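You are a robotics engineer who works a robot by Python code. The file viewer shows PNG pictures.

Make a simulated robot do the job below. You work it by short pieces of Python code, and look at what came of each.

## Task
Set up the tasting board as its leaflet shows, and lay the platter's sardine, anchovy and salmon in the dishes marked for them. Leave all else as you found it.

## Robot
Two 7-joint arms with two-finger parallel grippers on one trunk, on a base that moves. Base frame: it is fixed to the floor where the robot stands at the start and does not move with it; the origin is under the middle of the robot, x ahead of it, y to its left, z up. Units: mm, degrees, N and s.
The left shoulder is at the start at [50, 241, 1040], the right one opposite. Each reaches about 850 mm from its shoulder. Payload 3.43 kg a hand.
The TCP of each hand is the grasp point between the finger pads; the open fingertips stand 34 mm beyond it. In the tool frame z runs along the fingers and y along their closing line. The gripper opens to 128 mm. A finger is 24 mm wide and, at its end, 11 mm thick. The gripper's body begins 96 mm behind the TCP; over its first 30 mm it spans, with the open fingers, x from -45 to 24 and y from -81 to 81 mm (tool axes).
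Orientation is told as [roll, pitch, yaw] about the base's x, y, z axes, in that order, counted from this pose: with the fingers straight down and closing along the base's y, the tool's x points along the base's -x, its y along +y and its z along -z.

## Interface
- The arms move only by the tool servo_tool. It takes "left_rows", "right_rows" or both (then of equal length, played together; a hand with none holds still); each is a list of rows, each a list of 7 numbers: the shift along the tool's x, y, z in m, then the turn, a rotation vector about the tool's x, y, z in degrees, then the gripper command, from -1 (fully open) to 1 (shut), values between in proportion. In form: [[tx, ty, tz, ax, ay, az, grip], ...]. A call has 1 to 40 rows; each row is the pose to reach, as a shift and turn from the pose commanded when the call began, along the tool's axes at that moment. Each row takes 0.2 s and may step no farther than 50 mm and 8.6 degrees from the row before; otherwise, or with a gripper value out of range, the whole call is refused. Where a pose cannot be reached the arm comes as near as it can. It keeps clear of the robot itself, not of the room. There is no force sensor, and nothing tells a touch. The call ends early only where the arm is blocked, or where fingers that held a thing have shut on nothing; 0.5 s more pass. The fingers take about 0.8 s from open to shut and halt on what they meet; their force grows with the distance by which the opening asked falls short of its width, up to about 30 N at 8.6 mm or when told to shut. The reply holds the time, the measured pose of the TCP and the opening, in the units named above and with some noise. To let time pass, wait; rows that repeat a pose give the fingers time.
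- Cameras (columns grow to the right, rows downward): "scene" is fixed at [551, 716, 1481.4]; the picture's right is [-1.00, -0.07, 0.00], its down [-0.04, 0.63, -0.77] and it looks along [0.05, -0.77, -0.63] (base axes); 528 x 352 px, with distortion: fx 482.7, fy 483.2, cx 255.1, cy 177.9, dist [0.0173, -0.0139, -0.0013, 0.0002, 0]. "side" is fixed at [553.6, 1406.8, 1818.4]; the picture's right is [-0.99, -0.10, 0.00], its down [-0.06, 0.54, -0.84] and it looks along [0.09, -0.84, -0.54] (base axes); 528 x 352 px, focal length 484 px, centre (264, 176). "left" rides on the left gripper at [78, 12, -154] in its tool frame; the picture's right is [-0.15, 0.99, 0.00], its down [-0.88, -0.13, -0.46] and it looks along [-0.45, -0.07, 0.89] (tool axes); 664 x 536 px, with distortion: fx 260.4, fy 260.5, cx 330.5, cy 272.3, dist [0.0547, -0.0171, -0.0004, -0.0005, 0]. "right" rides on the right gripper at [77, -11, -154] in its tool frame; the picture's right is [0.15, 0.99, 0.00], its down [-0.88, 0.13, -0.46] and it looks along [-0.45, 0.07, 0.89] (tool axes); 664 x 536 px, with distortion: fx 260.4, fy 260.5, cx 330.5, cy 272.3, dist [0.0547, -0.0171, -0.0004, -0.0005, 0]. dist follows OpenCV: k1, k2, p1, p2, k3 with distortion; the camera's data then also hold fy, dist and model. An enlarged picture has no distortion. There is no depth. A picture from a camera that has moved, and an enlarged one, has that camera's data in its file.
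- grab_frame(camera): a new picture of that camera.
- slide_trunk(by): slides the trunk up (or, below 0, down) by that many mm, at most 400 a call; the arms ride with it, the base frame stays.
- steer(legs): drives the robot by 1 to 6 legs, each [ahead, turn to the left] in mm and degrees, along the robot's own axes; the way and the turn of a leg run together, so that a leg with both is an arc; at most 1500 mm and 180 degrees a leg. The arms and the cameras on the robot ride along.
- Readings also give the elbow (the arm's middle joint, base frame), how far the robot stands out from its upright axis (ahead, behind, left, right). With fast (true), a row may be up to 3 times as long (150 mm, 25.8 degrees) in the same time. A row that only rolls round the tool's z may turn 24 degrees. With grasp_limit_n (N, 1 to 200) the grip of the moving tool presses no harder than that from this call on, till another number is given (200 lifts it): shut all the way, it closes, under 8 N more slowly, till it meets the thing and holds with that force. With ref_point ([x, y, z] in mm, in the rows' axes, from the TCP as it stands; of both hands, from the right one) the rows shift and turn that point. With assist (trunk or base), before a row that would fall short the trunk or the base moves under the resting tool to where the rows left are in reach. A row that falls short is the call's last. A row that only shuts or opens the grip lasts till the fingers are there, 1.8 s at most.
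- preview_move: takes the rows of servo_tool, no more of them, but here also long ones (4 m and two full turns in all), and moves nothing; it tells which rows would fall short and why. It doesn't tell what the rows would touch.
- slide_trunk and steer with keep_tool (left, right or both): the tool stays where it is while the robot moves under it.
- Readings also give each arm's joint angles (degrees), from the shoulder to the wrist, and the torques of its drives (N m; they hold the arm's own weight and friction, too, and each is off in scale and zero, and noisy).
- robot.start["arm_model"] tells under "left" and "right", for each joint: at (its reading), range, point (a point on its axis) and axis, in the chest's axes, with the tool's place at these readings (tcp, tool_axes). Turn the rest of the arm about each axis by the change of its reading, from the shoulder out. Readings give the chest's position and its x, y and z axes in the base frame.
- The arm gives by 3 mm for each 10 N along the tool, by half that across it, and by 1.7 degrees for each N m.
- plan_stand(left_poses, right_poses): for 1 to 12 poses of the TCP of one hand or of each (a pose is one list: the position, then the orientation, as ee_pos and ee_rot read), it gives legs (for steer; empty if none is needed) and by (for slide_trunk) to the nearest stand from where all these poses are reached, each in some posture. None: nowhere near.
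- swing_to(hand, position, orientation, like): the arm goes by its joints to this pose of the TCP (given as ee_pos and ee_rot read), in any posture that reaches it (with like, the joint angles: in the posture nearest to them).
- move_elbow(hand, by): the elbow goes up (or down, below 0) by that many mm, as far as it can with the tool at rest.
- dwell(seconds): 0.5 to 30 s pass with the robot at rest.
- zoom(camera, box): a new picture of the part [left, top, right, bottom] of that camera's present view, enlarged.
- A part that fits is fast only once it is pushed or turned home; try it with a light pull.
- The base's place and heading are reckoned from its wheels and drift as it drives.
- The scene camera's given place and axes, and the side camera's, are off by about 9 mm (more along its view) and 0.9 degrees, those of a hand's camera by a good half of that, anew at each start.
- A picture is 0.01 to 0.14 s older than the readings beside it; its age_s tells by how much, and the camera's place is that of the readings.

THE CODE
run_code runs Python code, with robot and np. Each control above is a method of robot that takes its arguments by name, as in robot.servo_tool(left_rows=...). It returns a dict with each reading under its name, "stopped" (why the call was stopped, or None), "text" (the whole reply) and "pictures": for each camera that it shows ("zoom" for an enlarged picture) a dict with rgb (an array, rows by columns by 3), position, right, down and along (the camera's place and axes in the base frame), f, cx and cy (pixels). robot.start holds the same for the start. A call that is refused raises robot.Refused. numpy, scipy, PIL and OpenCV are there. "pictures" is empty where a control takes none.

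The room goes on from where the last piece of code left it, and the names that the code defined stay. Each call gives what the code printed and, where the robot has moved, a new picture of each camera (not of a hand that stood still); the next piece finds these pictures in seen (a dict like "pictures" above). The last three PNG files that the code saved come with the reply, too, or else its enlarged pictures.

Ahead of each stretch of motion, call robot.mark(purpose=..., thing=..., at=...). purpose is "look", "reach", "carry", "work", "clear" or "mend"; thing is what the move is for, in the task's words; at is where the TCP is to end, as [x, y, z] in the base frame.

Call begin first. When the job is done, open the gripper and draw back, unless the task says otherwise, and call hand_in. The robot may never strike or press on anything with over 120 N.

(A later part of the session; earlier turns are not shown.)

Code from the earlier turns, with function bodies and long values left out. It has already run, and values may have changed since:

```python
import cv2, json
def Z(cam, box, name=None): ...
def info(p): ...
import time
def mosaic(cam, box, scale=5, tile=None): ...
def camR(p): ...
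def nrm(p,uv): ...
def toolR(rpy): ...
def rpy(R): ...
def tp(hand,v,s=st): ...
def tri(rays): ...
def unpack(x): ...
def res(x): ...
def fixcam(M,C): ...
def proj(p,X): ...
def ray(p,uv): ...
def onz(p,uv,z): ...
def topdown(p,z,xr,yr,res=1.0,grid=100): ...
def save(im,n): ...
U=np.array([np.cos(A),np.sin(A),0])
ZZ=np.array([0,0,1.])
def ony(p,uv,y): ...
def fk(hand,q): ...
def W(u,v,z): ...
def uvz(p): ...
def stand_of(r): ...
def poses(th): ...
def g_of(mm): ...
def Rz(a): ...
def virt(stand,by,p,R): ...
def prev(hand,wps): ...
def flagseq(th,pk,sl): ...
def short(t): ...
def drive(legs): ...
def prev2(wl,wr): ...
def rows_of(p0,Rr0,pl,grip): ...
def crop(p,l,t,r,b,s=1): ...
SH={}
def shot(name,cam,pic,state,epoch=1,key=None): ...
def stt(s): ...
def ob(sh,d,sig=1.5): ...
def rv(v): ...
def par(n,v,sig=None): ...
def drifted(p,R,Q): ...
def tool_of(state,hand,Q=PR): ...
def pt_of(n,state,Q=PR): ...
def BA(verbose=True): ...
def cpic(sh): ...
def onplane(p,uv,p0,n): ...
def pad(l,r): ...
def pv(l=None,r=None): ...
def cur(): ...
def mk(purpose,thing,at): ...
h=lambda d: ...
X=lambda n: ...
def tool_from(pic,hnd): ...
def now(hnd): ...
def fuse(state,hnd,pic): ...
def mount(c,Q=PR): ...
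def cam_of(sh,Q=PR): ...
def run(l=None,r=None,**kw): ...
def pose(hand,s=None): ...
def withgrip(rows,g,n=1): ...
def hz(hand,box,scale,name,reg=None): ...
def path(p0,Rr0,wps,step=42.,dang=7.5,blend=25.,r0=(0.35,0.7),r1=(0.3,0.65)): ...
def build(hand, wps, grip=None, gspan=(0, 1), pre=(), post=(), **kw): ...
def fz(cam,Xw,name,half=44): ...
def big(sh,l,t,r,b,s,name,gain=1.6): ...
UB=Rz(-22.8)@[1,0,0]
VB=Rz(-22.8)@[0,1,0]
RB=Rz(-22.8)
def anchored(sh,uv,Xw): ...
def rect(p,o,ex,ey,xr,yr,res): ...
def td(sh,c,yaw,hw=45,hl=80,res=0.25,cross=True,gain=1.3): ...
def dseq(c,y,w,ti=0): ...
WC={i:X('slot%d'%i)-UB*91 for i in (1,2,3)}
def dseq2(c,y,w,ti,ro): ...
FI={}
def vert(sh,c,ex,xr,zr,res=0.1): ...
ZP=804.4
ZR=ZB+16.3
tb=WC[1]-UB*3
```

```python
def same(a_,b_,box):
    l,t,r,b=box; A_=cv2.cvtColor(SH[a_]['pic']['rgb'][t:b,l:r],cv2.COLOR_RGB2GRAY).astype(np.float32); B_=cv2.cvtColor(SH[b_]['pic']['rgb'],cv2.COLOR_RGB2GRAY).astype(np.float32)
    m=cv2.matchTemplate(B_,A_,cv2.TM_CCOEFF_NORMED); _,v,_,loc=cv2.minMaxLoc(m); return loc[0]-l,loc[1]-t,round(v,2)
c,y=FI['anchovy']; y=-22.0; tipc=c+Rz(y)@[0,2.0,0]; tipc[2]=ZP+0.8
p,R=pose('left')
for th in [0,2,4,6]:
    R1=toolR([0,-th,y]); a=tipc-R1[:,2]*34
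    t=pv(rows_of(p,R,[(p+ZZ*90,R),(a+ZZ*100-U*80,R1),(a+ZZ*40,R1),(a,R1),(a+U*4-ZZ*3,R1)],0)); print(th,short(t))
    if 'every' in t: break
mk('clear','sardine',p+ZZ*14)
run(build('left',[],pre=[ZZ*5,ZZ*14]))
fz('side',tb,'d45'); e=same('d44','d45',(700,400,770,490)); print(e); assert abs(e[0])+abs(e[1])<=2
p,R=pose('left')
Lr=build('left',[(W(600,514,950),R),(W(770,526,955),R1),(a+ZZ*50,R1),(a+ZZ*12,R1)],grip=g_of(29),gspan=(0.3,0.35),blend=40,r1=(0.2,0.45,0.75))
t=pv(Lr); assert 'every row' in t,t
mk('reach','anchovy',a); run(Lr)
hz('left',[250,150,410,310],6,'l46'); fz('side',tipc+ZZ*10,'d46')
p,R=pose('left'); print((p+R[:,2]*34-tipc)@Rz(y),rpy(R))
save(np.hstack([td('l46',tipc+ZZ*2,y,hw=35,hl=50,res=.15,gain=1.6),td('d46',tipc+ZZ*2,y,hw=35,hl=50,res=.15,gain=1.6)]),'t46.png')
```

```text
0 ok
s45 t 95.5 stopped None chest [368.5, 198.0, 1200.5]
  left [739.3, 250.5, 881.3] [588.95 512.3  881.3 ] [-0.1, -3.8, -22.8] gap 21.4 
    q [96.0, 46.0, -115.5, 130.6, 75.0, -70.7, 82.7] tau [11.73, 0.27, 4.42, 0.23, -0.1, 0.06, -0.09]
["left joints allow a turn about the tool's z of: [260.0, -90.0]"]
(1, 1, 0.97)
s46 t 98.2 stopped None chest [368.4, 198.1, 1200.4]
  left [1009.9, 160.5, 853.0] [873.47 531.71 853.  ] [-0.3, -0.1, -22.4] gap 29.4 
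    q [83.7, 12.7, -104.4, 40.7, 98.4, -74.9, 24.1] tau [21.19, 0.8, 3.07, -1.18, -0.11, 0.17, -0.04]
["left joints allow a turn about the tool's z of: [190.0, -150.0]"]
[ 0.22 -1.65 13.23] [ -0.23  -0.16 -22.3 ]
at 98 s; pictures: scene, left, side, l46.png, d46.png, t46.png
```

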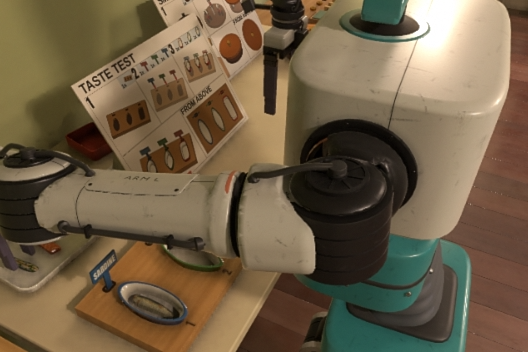

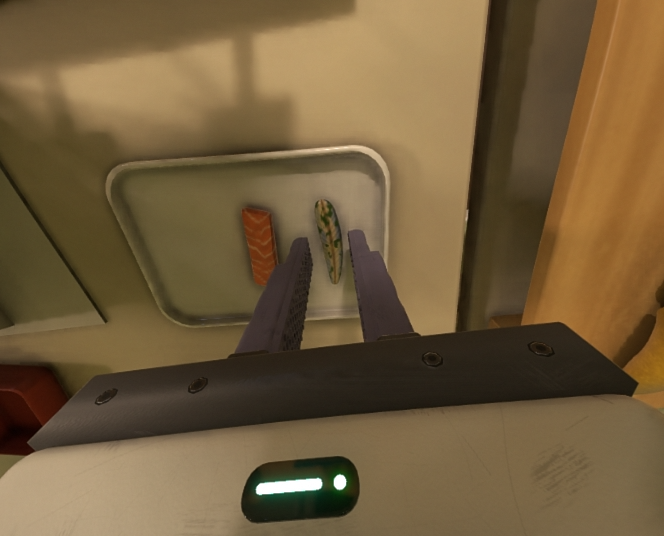

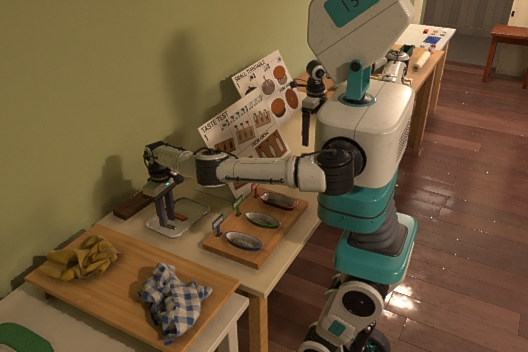

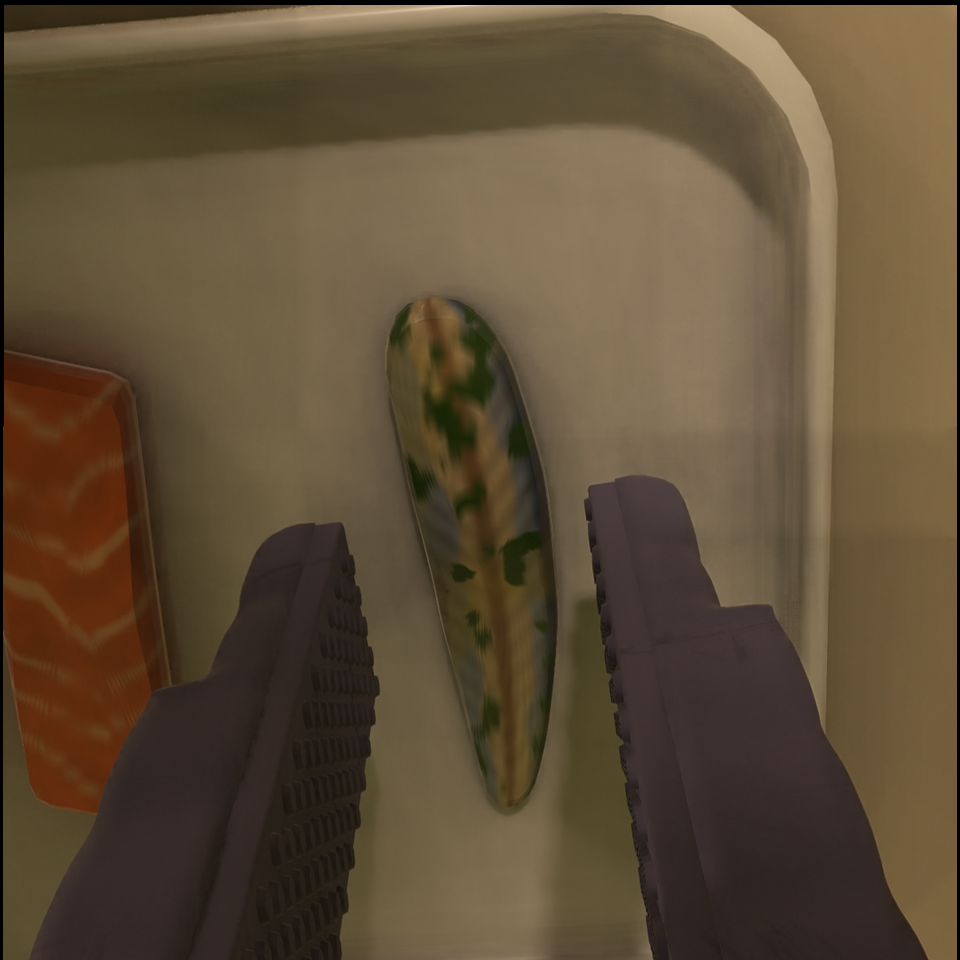

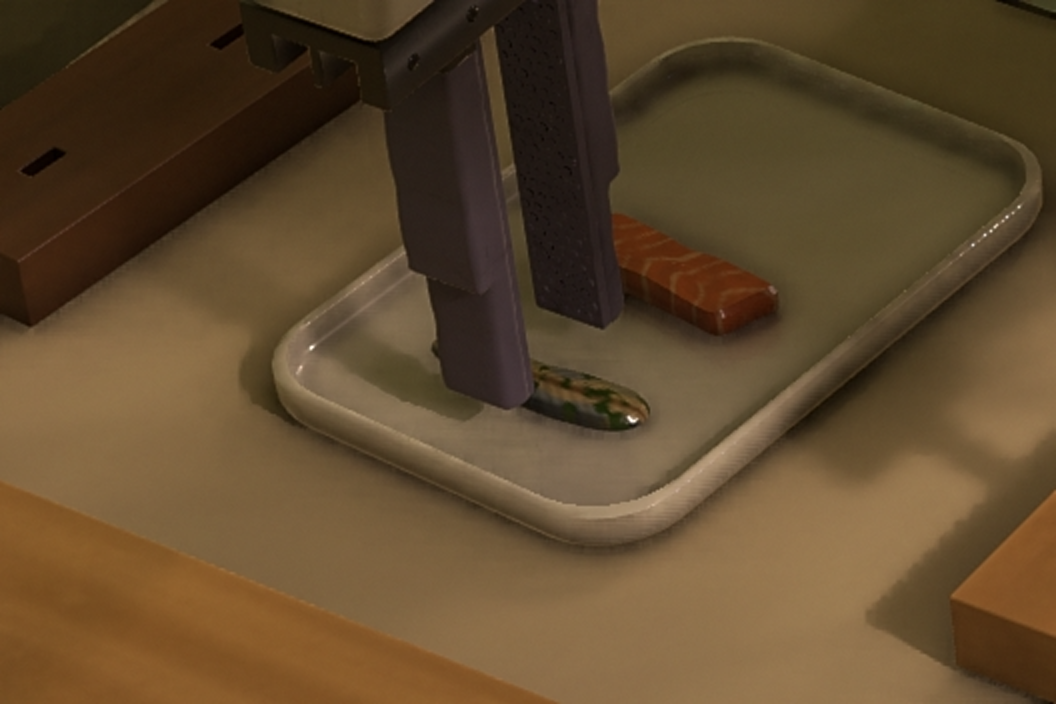

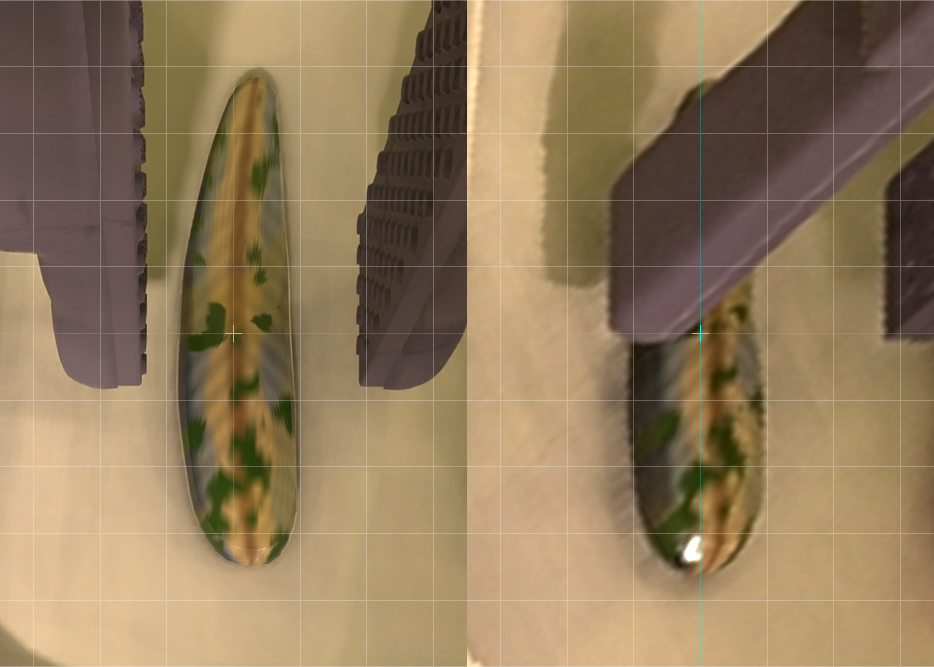

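```python
o=Rz(y)@[0.5,1.2,0]
run(withgrip(build('left',[],pre=[o-ZZ*8,o-ZZ*13.2],grip=g_of(25),gspan=(0,0.1)),1),grasp_limit_n=2)
hz('left',[250,150,410,310],6,'l47'); fz('side',tipc+ZZ*10,'d47')
p,R=pose('left'); print((p+R[:,2]*34-tipc)@Rz(y),rpy(R))
```

```text
s47 t 100.2 stopped None chest [368.4, 198.1, 1200.4]
  left [1012.2, 162.6, 840.3] [874.8  534.52 840.3 ] [-0.1, -0.2, -22.4] gap 7.8 
    q [82.3, 12.3, -104.3, 39.5, 97.6, -73.7, 23.4] tau [20.47, -0.23, 3.48, -1.6, -0.05, 0.04, -0.02]
["left joints allow a turn about the tool's z of: [190.0, -150.0]"]
[1.23 1.41 0.8 ] [ -0.06  -0.33 -22.32]
at 100 s; pictures: scene, left, side, l47.png, d47.png
```

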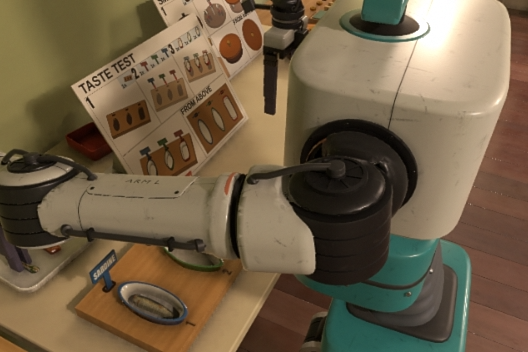

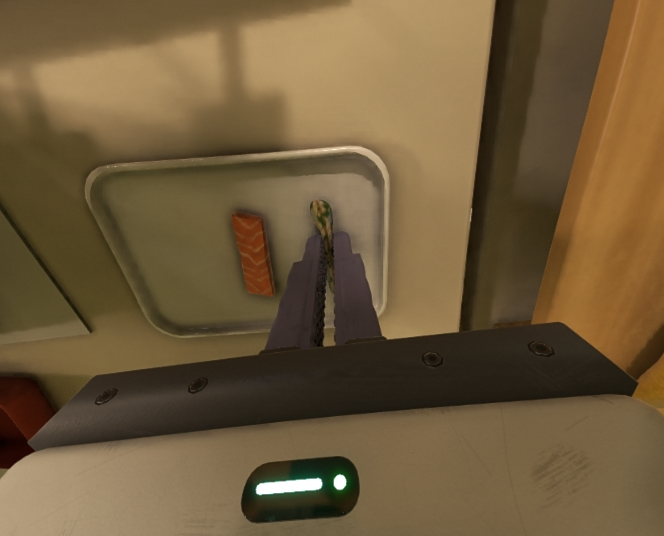

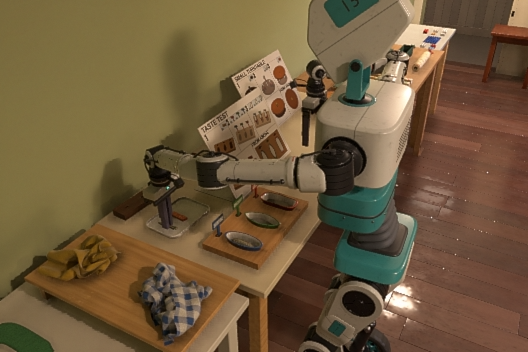

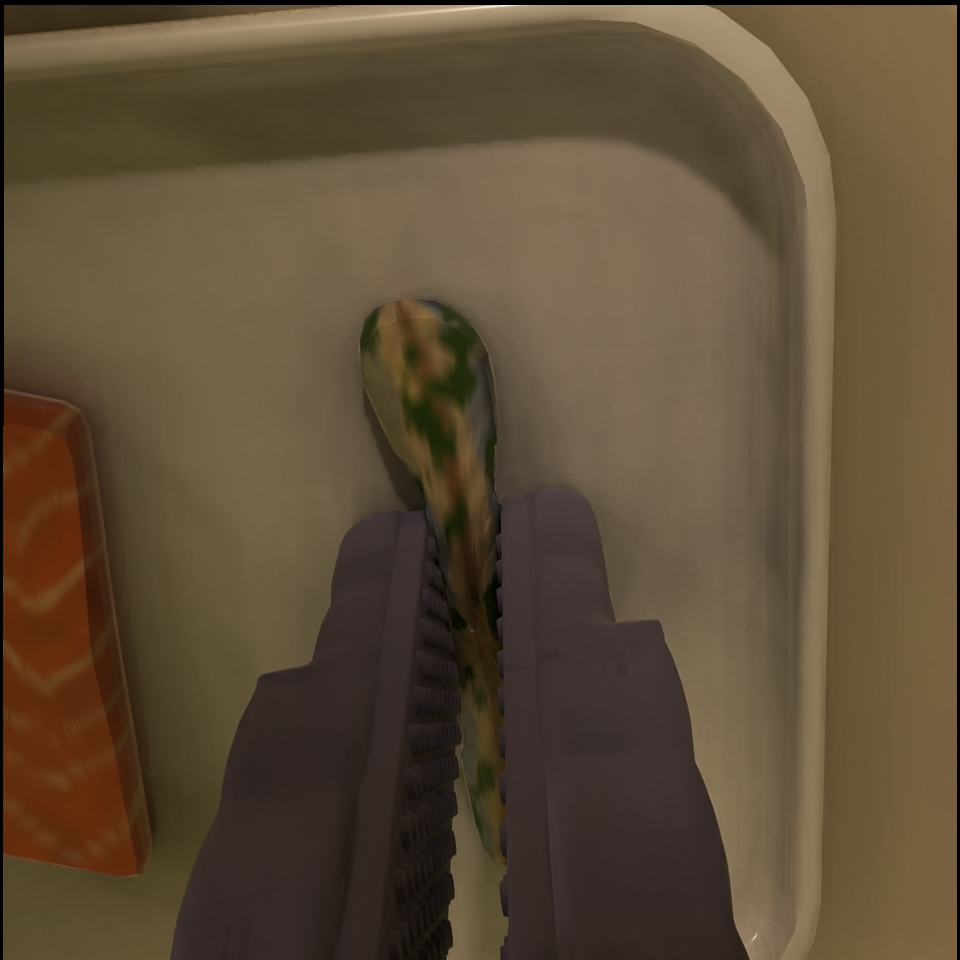

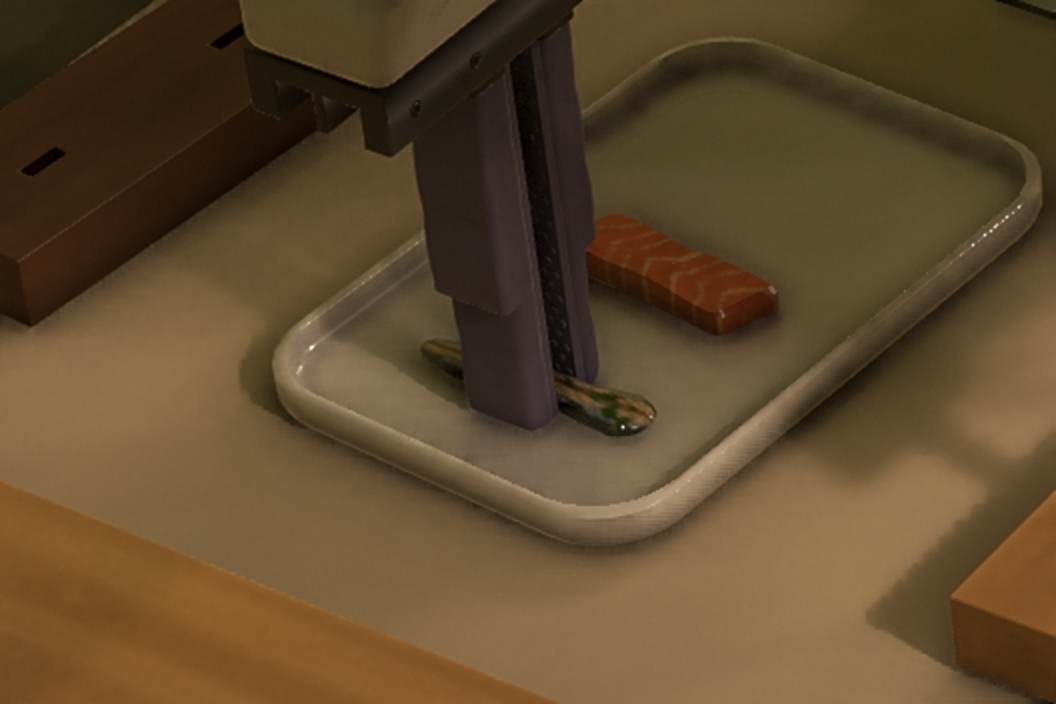

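```python
run([[0,0,0,0,0,0,g_of(12.2)]])
hz('left',[250,150,410,310],5,'l48');
```

```text
s48 t 100.8 stopped None chest [368.5, 198.1, 1200.4]
  left [1012.1, 162.5, 840.2] [874.74 534.39 840.2 ] [-0.1, -0.2, -22.4] gap 12.5 
    q [82.3, 12.3, -104.3, 39.5, 97.6, -73.7, 23.4] tau [20.62, 0.17, 3.52, -1.02, -0.01, 0.04, -0.04]
["left joints allow a turn about the tool's z of: [190.0, -150.0]"]
at 101 s; pictures: scene, left, side, l48.png
```

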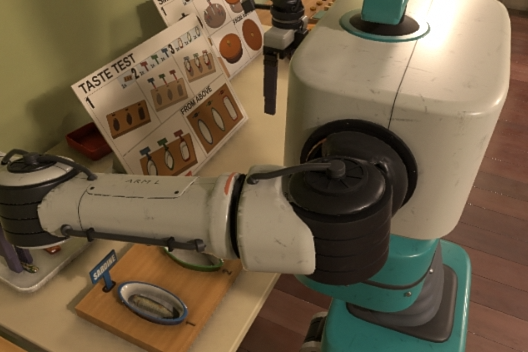

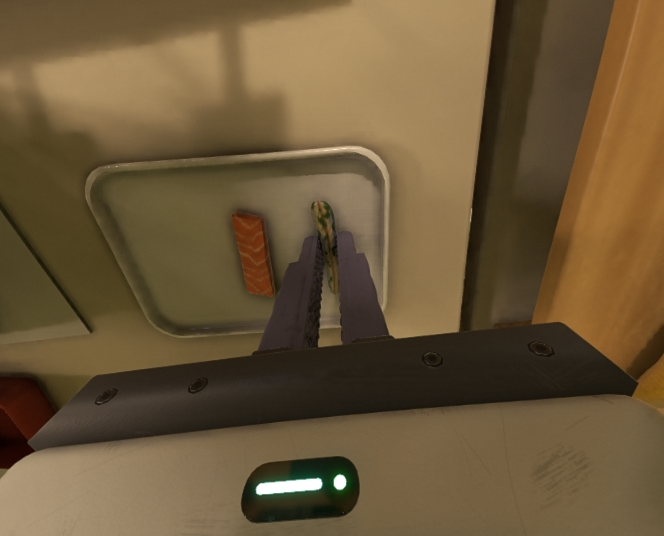

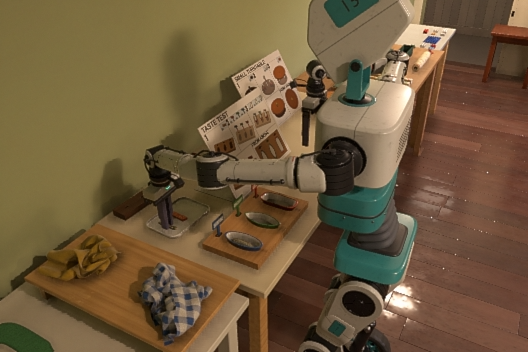

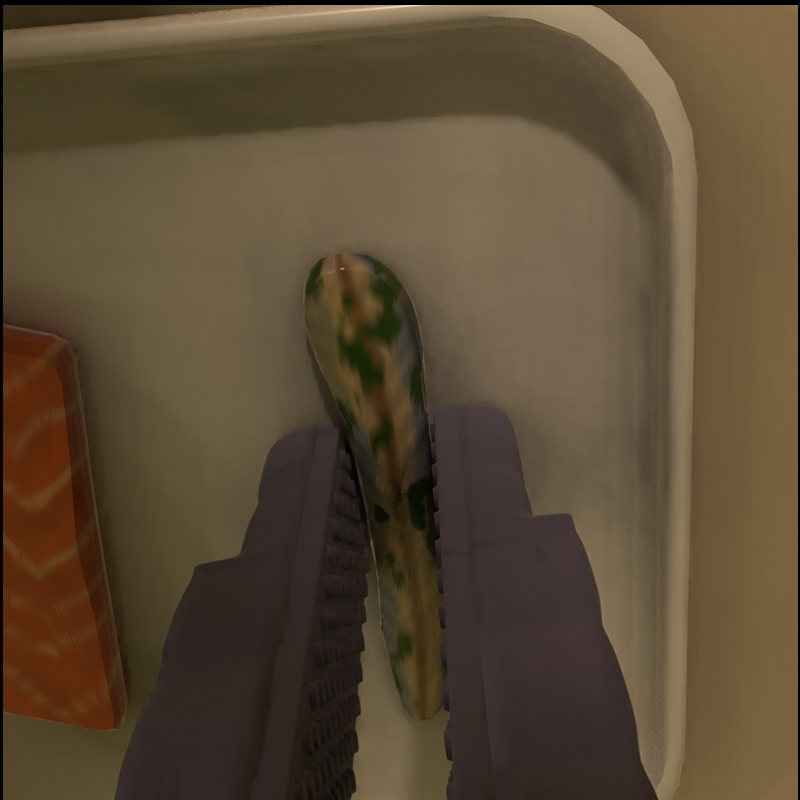

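```python
p_=Z('left',[300,222,356,267]); a1=(p_['rgb']*2.0).clip(0,255).astype(np.uint8)
time.sleep(2)
p_=Z('left',[300,222,356,267]); a2=(p_['rgb']*2.0).clip(0,255).astype(np.uint8)
save(np.hstack([a1,a2]),'z48.png')
save(np.hstack([td(s_,tipc+ZZ*2,y,hw=20,hl=45,res=.12,gain=2) for s_ in ['l46','l47','l48']]),'t48.png')
fz('scene',WC[1],'c48',44);
```

```text
at 101 s; pictures: z48.png, t48.png, c48.png
```

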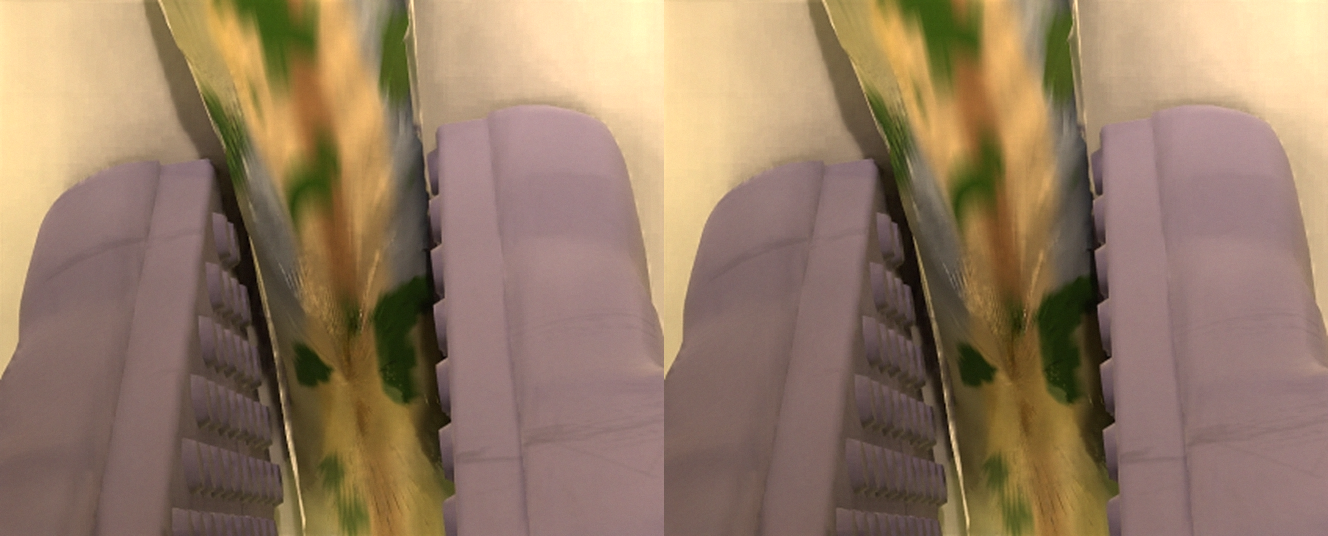

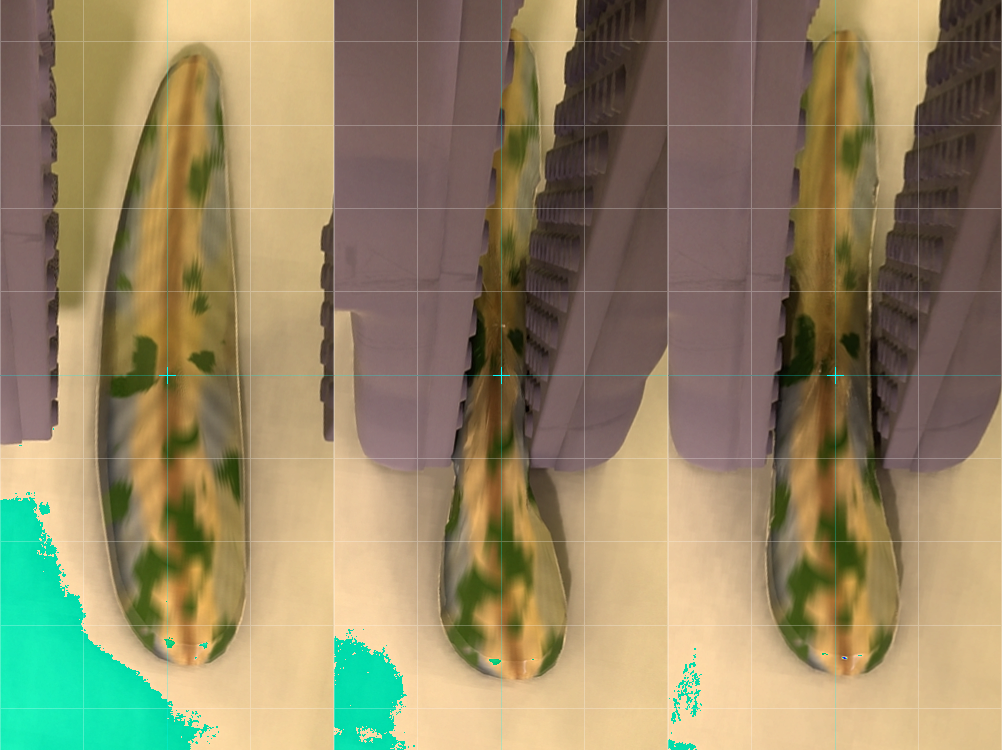

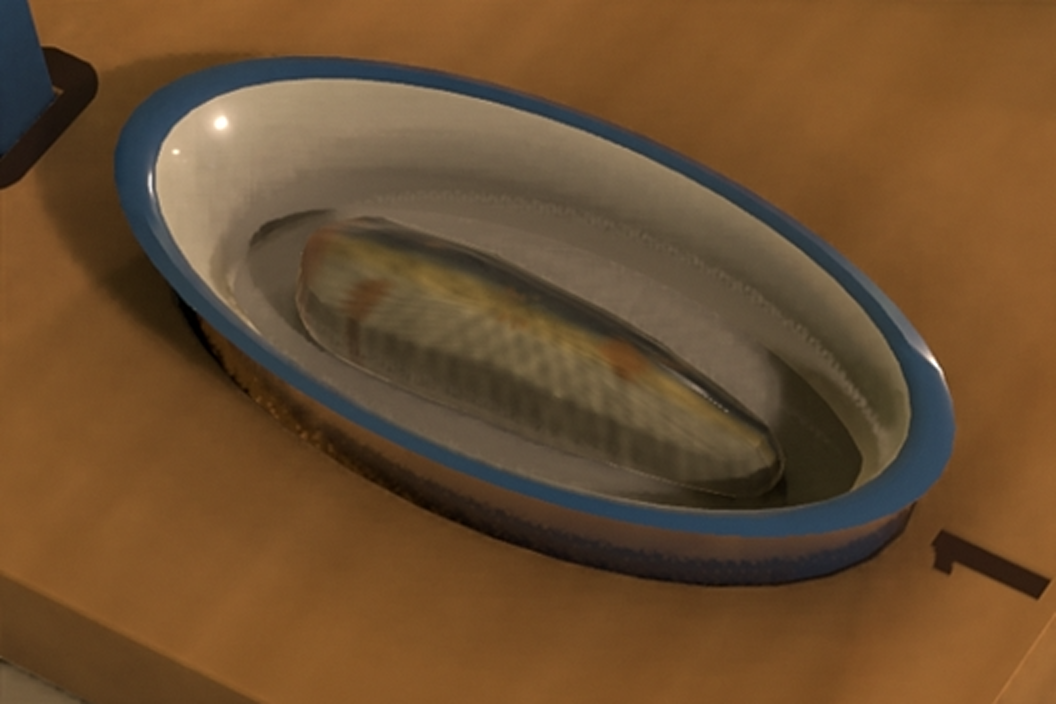

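```python
mk('mend','anchovy',pose('left')[0])
run([[0,0,0,0,0,0,g_of(9.1)]])
p,R=pose('left'); mk('carry','anchovy',p+ZZ*22)
run(build('left',[],pre=[ZZ*5,ZZ*14,ZZ*22]))
hz('left',[250,150,410,310],5,'l50'); fz('side',tipc+ZZ*10,'d50');
```

```text
s49 t 101.4 stopped None chest [368.4, 198.1, 1200.4]
  left [1012.1, 162.5, 840.3] [874.74 534.39 840.3 ] [-0.1, -0.2, -22.4] gap 9.2 
    q [82.3, 12.3, -104.3, 39.5, 97.6, -73.7, 23.4] tau [20.8, 0.21, 3.39, -1.25, 0.0, 0.05, -0.08]
["left joints allow a turn about the tool's z of: [190.0, -150.0]"]
s50 t 102.4 stopped None chest [368.4, 198.1, 1200.4]
  left [1010.8, 163.6, 860.8] [873.12 534.92 860.8 ] [0.0, -0.3, -22.4] gap 9.2 
    q [85.5, 13.6, -106.3, 42.6, 99.9, -74.6, 24.7] tau [21.22, 0.52, 3.77, -1.68, -0.06, -0.05, -0.05]
["left joints allow a turn about the tool's z of: [190.0, -150.0]"]
at 102 s; pictures: scene, left, side, l50.png, d50.png
```

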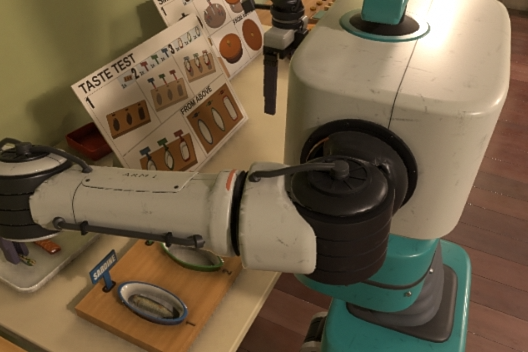

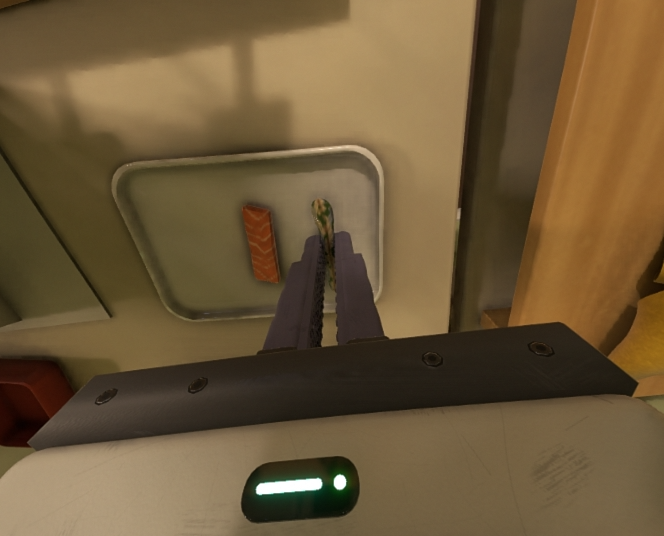

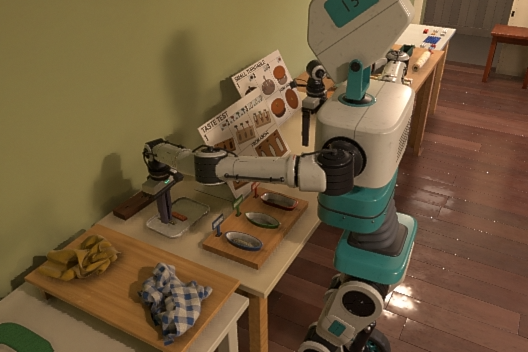

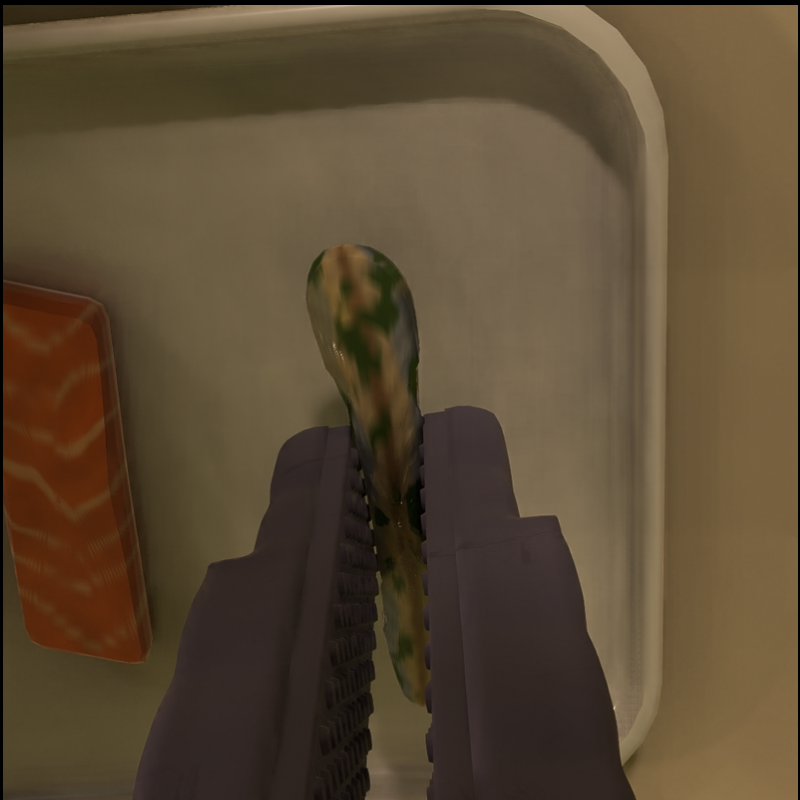

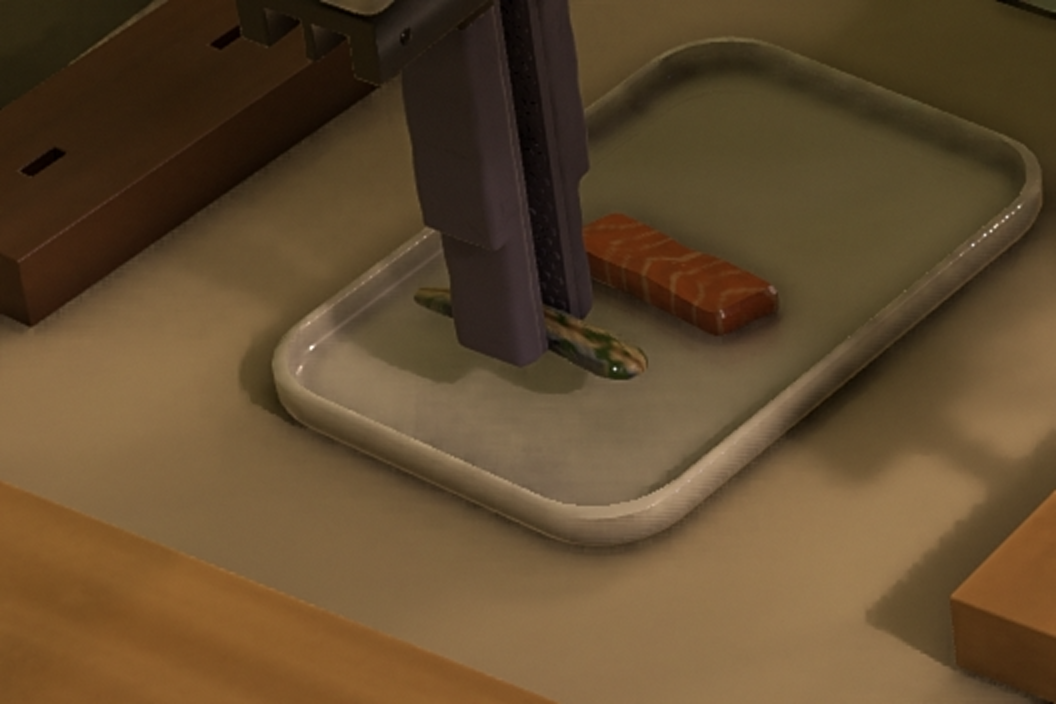

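```python
p,R=pose('left'); R2=toolR([0,0,-22.8])
tb=WC[2]+UB*1.0-VB*0.3; tb[2]=ZR-18; b=tb-R2[:,2]*34
Lr=build('left',[(W(860,525,920),R),(W(765,465,962),R2),(W(635,400,962),R2),(b+ZZ*62,R2),(b,R2)],blend=40,step=32,r1=(0.2,0.4,0.6,0.8))
t=pv(Lr); print(t,len(Lr)); assert 'every row' in t
mk('carry','anchovy',b); run(Lr)
hz('left',[250,140,410,340],5,'l51'); fz('side',WC[2]+ZZ*10,'d51')
p,R=pose('left'); print((p+R[:,2]*34-WC[2]-ZZ*16.3)@RB,rpy(R))
save(np.hstack([td('l51',WC[2]+ZZ*z,-22.8,hw=35,hl=70,res=.15) for z in [-5]]),'t51.png')
```

```text
every row is in reach 17
s51 t 106.3 stopped None chest [368.4, 198.1, 1200.5]
  left [699.5, 136.5, 857.8] [595.39 391.72 857.8 ] [0.0, 0.4, -22.5] gap 9.2 
    q [93.7, 19.0, -114.6, 115.0, 83.4, -67.4, 92.9] tau [13.77, 0.79, 5.12, 0.04, -0.08, 0.08, 0.01]
["left joints allow a turn about the tool's z of: [260.0, -80.0]"]
[  3.41  -2.21 -17.52] [  0.11   0.32 -22.44]
at 106 s; pictures: scene, left, side, l51.png, d51.png, t51.png
```

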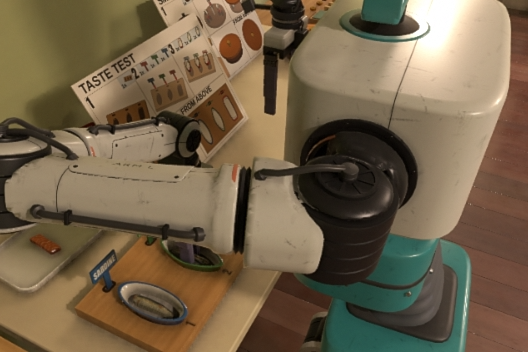

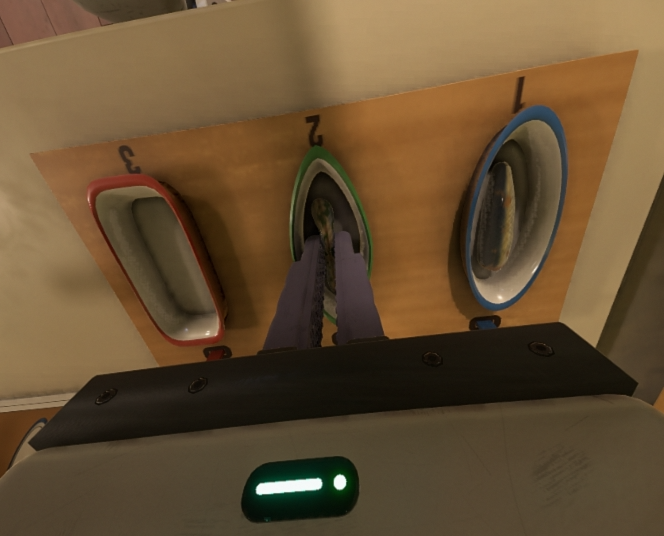

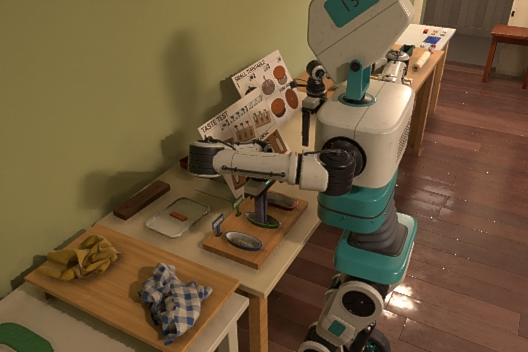

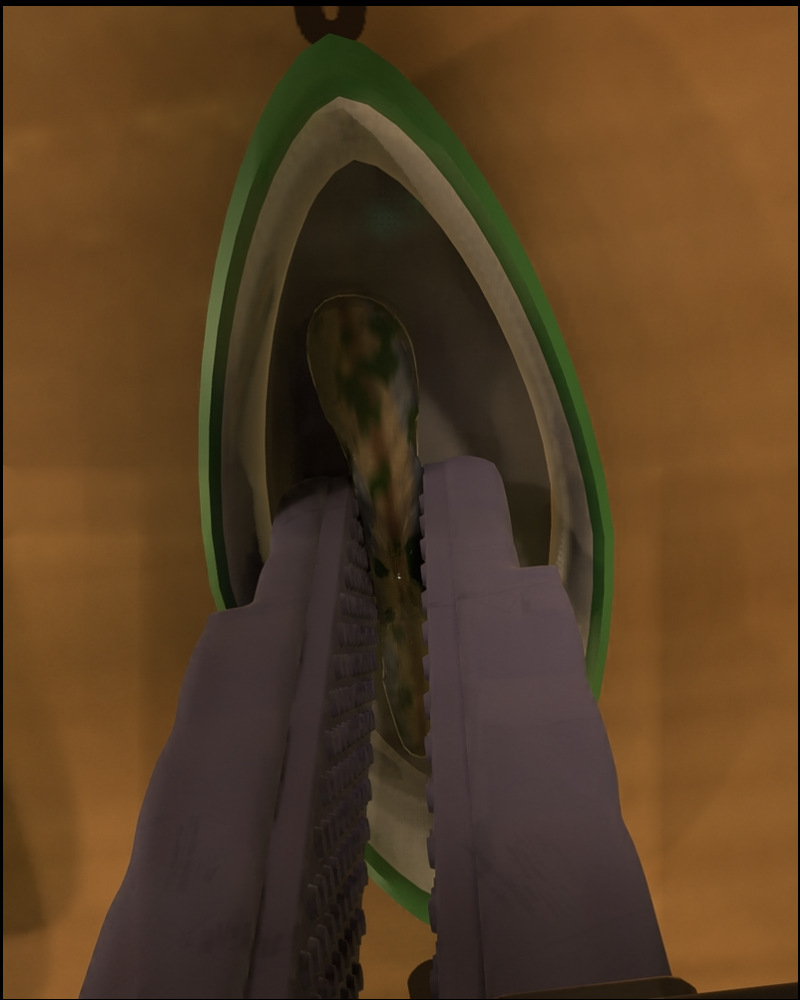

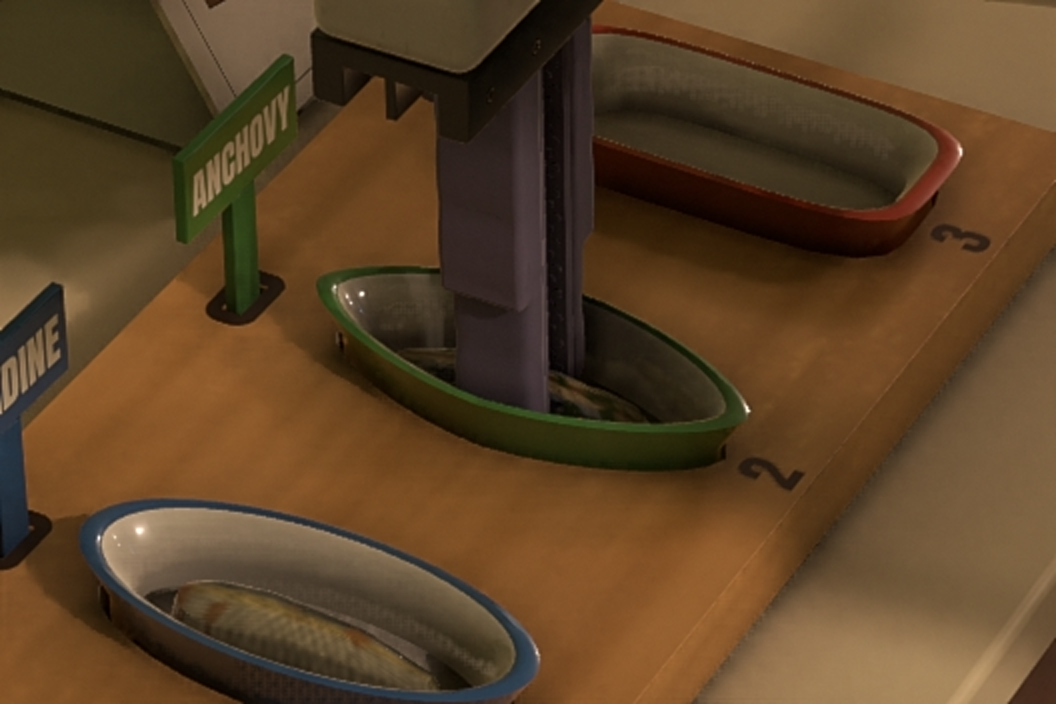

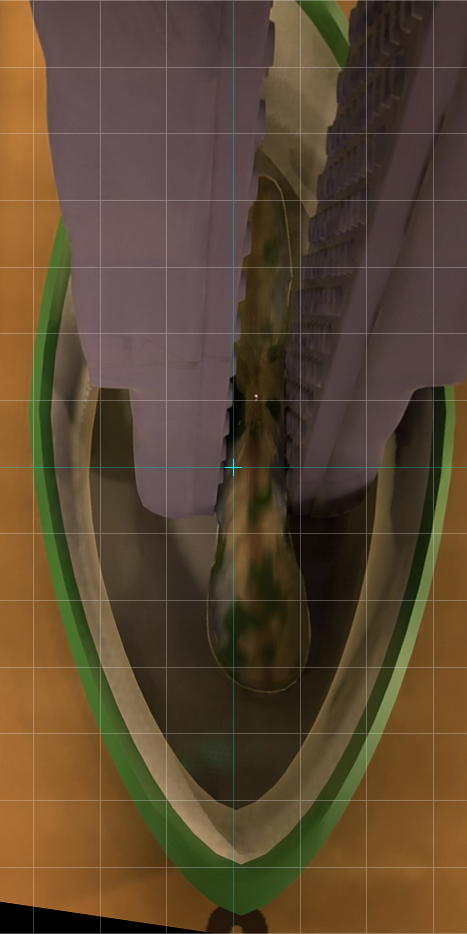

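```python
o=VB*2.2-UB*2.5-ZZ*3
mk('carry','anchovy',p+o)
run(withgrip(build('left',[],pre=[o]),g_of(15.2)))
hz('left',[280,180,390,300],6,'l52')
p,R=pose('left'); mk('clear','anchovy',p+ZZ*22)
run(build('left',[],pre=[ZZ*5,ZZ*13,ZZ*22]))
hz('left',[280,180,390,300],6,'l53'); fz('side',WC[2]+ZZ*10,'d53'); print(same('d51','d53',(690,360,760,450)))
```

```text
s52 t 107.2 stopped None chest [368.5, 198.1, 1200.5]
  left [699.1, 140.6, 854.5] [593.46 395.36 854.5 ] [0.0, 0.5, -22.4] gap 15.1 
    q [93.4, 19.5, -115.0, 115.8, 82.5, -67.1, 93.4] tau [13.45, -0.05, 5.2, -0.42, 0.04, 0.0, -0.07]
["left joints allow a turn about the tool's z of: [260.0, -80.0]"]
s53 t 108.2 stopped None chest [368.4, 198.2, 1200.5]
  left [697.2, 141.0, 875.8] [591.55 395.01 875.8 ] [0.0, 0.5, -22.4] gap 15.1 
    q [95.5, 20.1, -112.9, 117.2, 85.3, -69.0, 93.2] tau [14.77, 0.18, 5.05, -0.27, 0.1, -0.07, -0.09]
["left joints allow a turn about the tool's z of: [260.0, -80.0]"]
(0, 0, 0.99)
at 108 s; pictures: scene, left, side, l52.png, l53.png, d53.png
```

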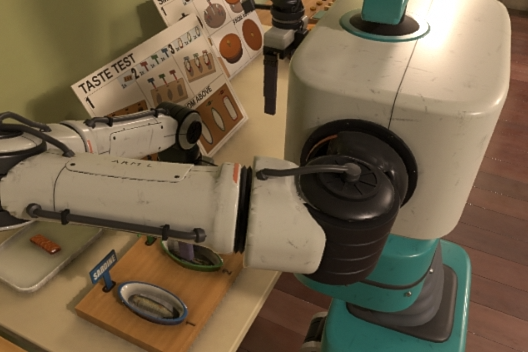

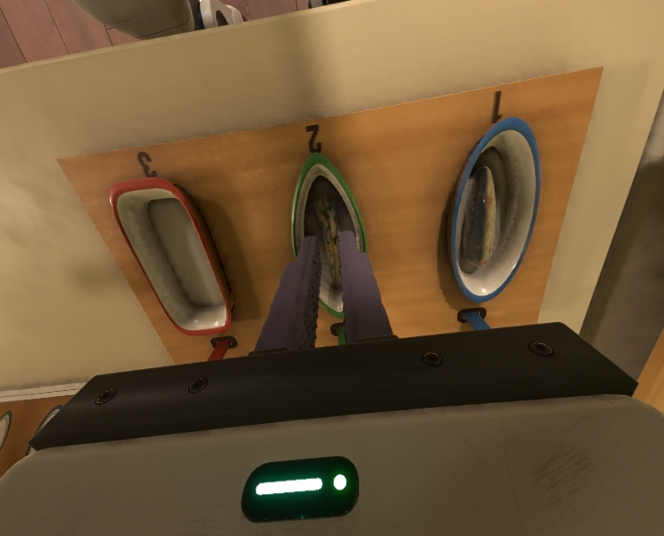

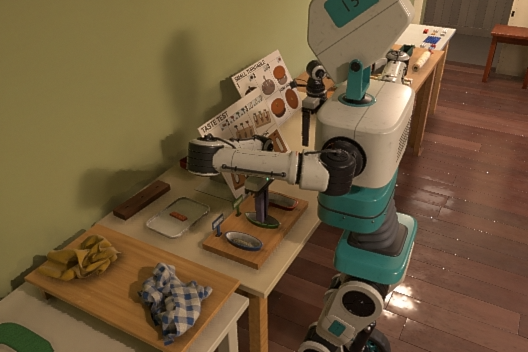

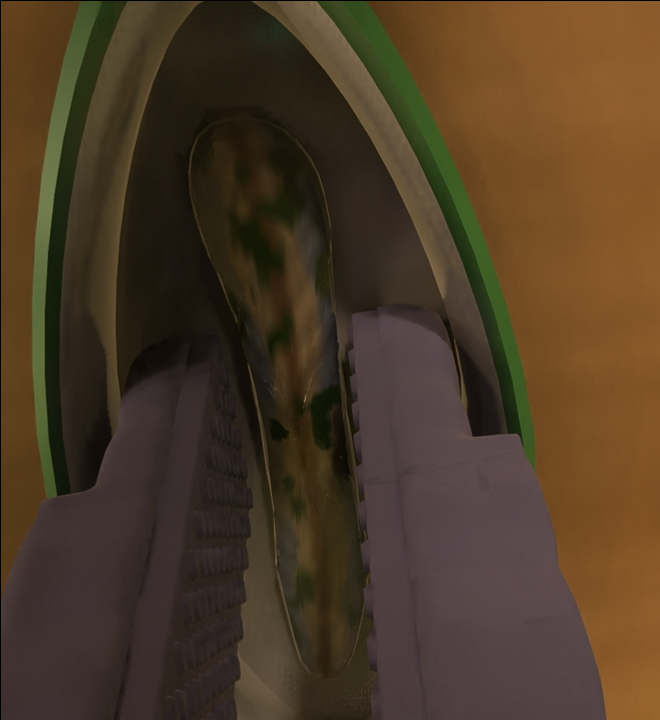

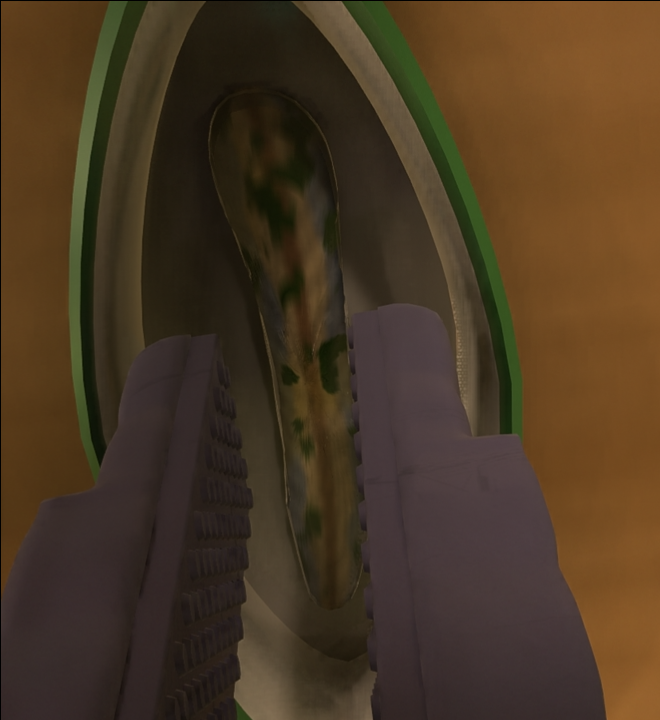

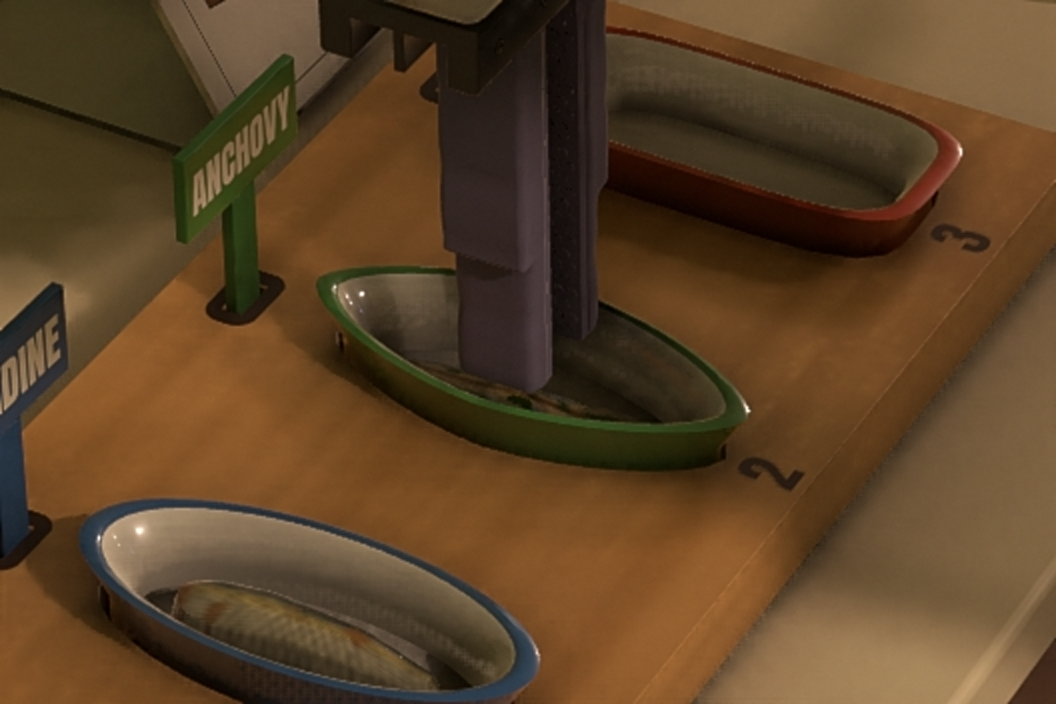

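```python
c,y=FI['salmon']; y=-29.3; tipc=c+Rz(y)@[0.3,-0.6,0]; tipc[2]=ZP+1.6
p,R=pose('left')
for th in [0,2,4,6]:
    R1=toolR([0,-th,y]); a=tipc-R1[:,2]*34
    t=pv(rows_of(p,R,[(p+ZZ*80,R),(a+ZZ*100-U*80,R1),(a+ZZ*40,R1),(a,R1),(a+U*4-ZZ*3,R1)],0)); print(th,short(t))
    if 'every' in t: break
Lr=build('left',[(W(600,400,950),R),(W(770,455,955),R1),(a+ZZ*50,R1),(a+ZZ*12,R1)],grip=g_of(30),gspan=(0.3,0.35),blend=40,r1=(0.2,0.45,0.75))
t=pv(Lr); assert 'every row' in t,t
mk('reach','salmon',a); run(Lr)
hz('left',[250,150,410,310],6,'l54'); fz('side',tipc+ZZ*10,'d54')
p,R=pose('left'); print((p+R[:,2]*34-tipc)@Rz(y),rpy(R))
save(np.hstack([td('l54',tipc+ZZ*2,y,hw=35,hl=50,res=.15,gain=1.3),td('d54',tipc+ZZ*2,y,hw=35,hl=50,res=.15,gain=1.3)]),'t54.png')
```

```text
0 ok
s54 t 111.1 stopped None chest [368.4, 198.1, 1200.4]
  left [989.7, 111.9, 853.3] [873.22 479.08 853.3 ] [0.1, 0.0, -29.6] gap 30.4 
    q [83.8, 5.4, -105.3, 36.9, 99.0, -75.5, 20.4] tau [20.57, -0.08, 3.09, -1.48, -0.14, 0.12, 0.02]
["left joints allow a turn about the tool's z of: [190.0, -150.0]"]
[ 1.67  0.71 13.74] [  0.14  -0.   -29.56]
at 111 s; pictures: scene, left, side, l54.png, d54.png, t54.png
```

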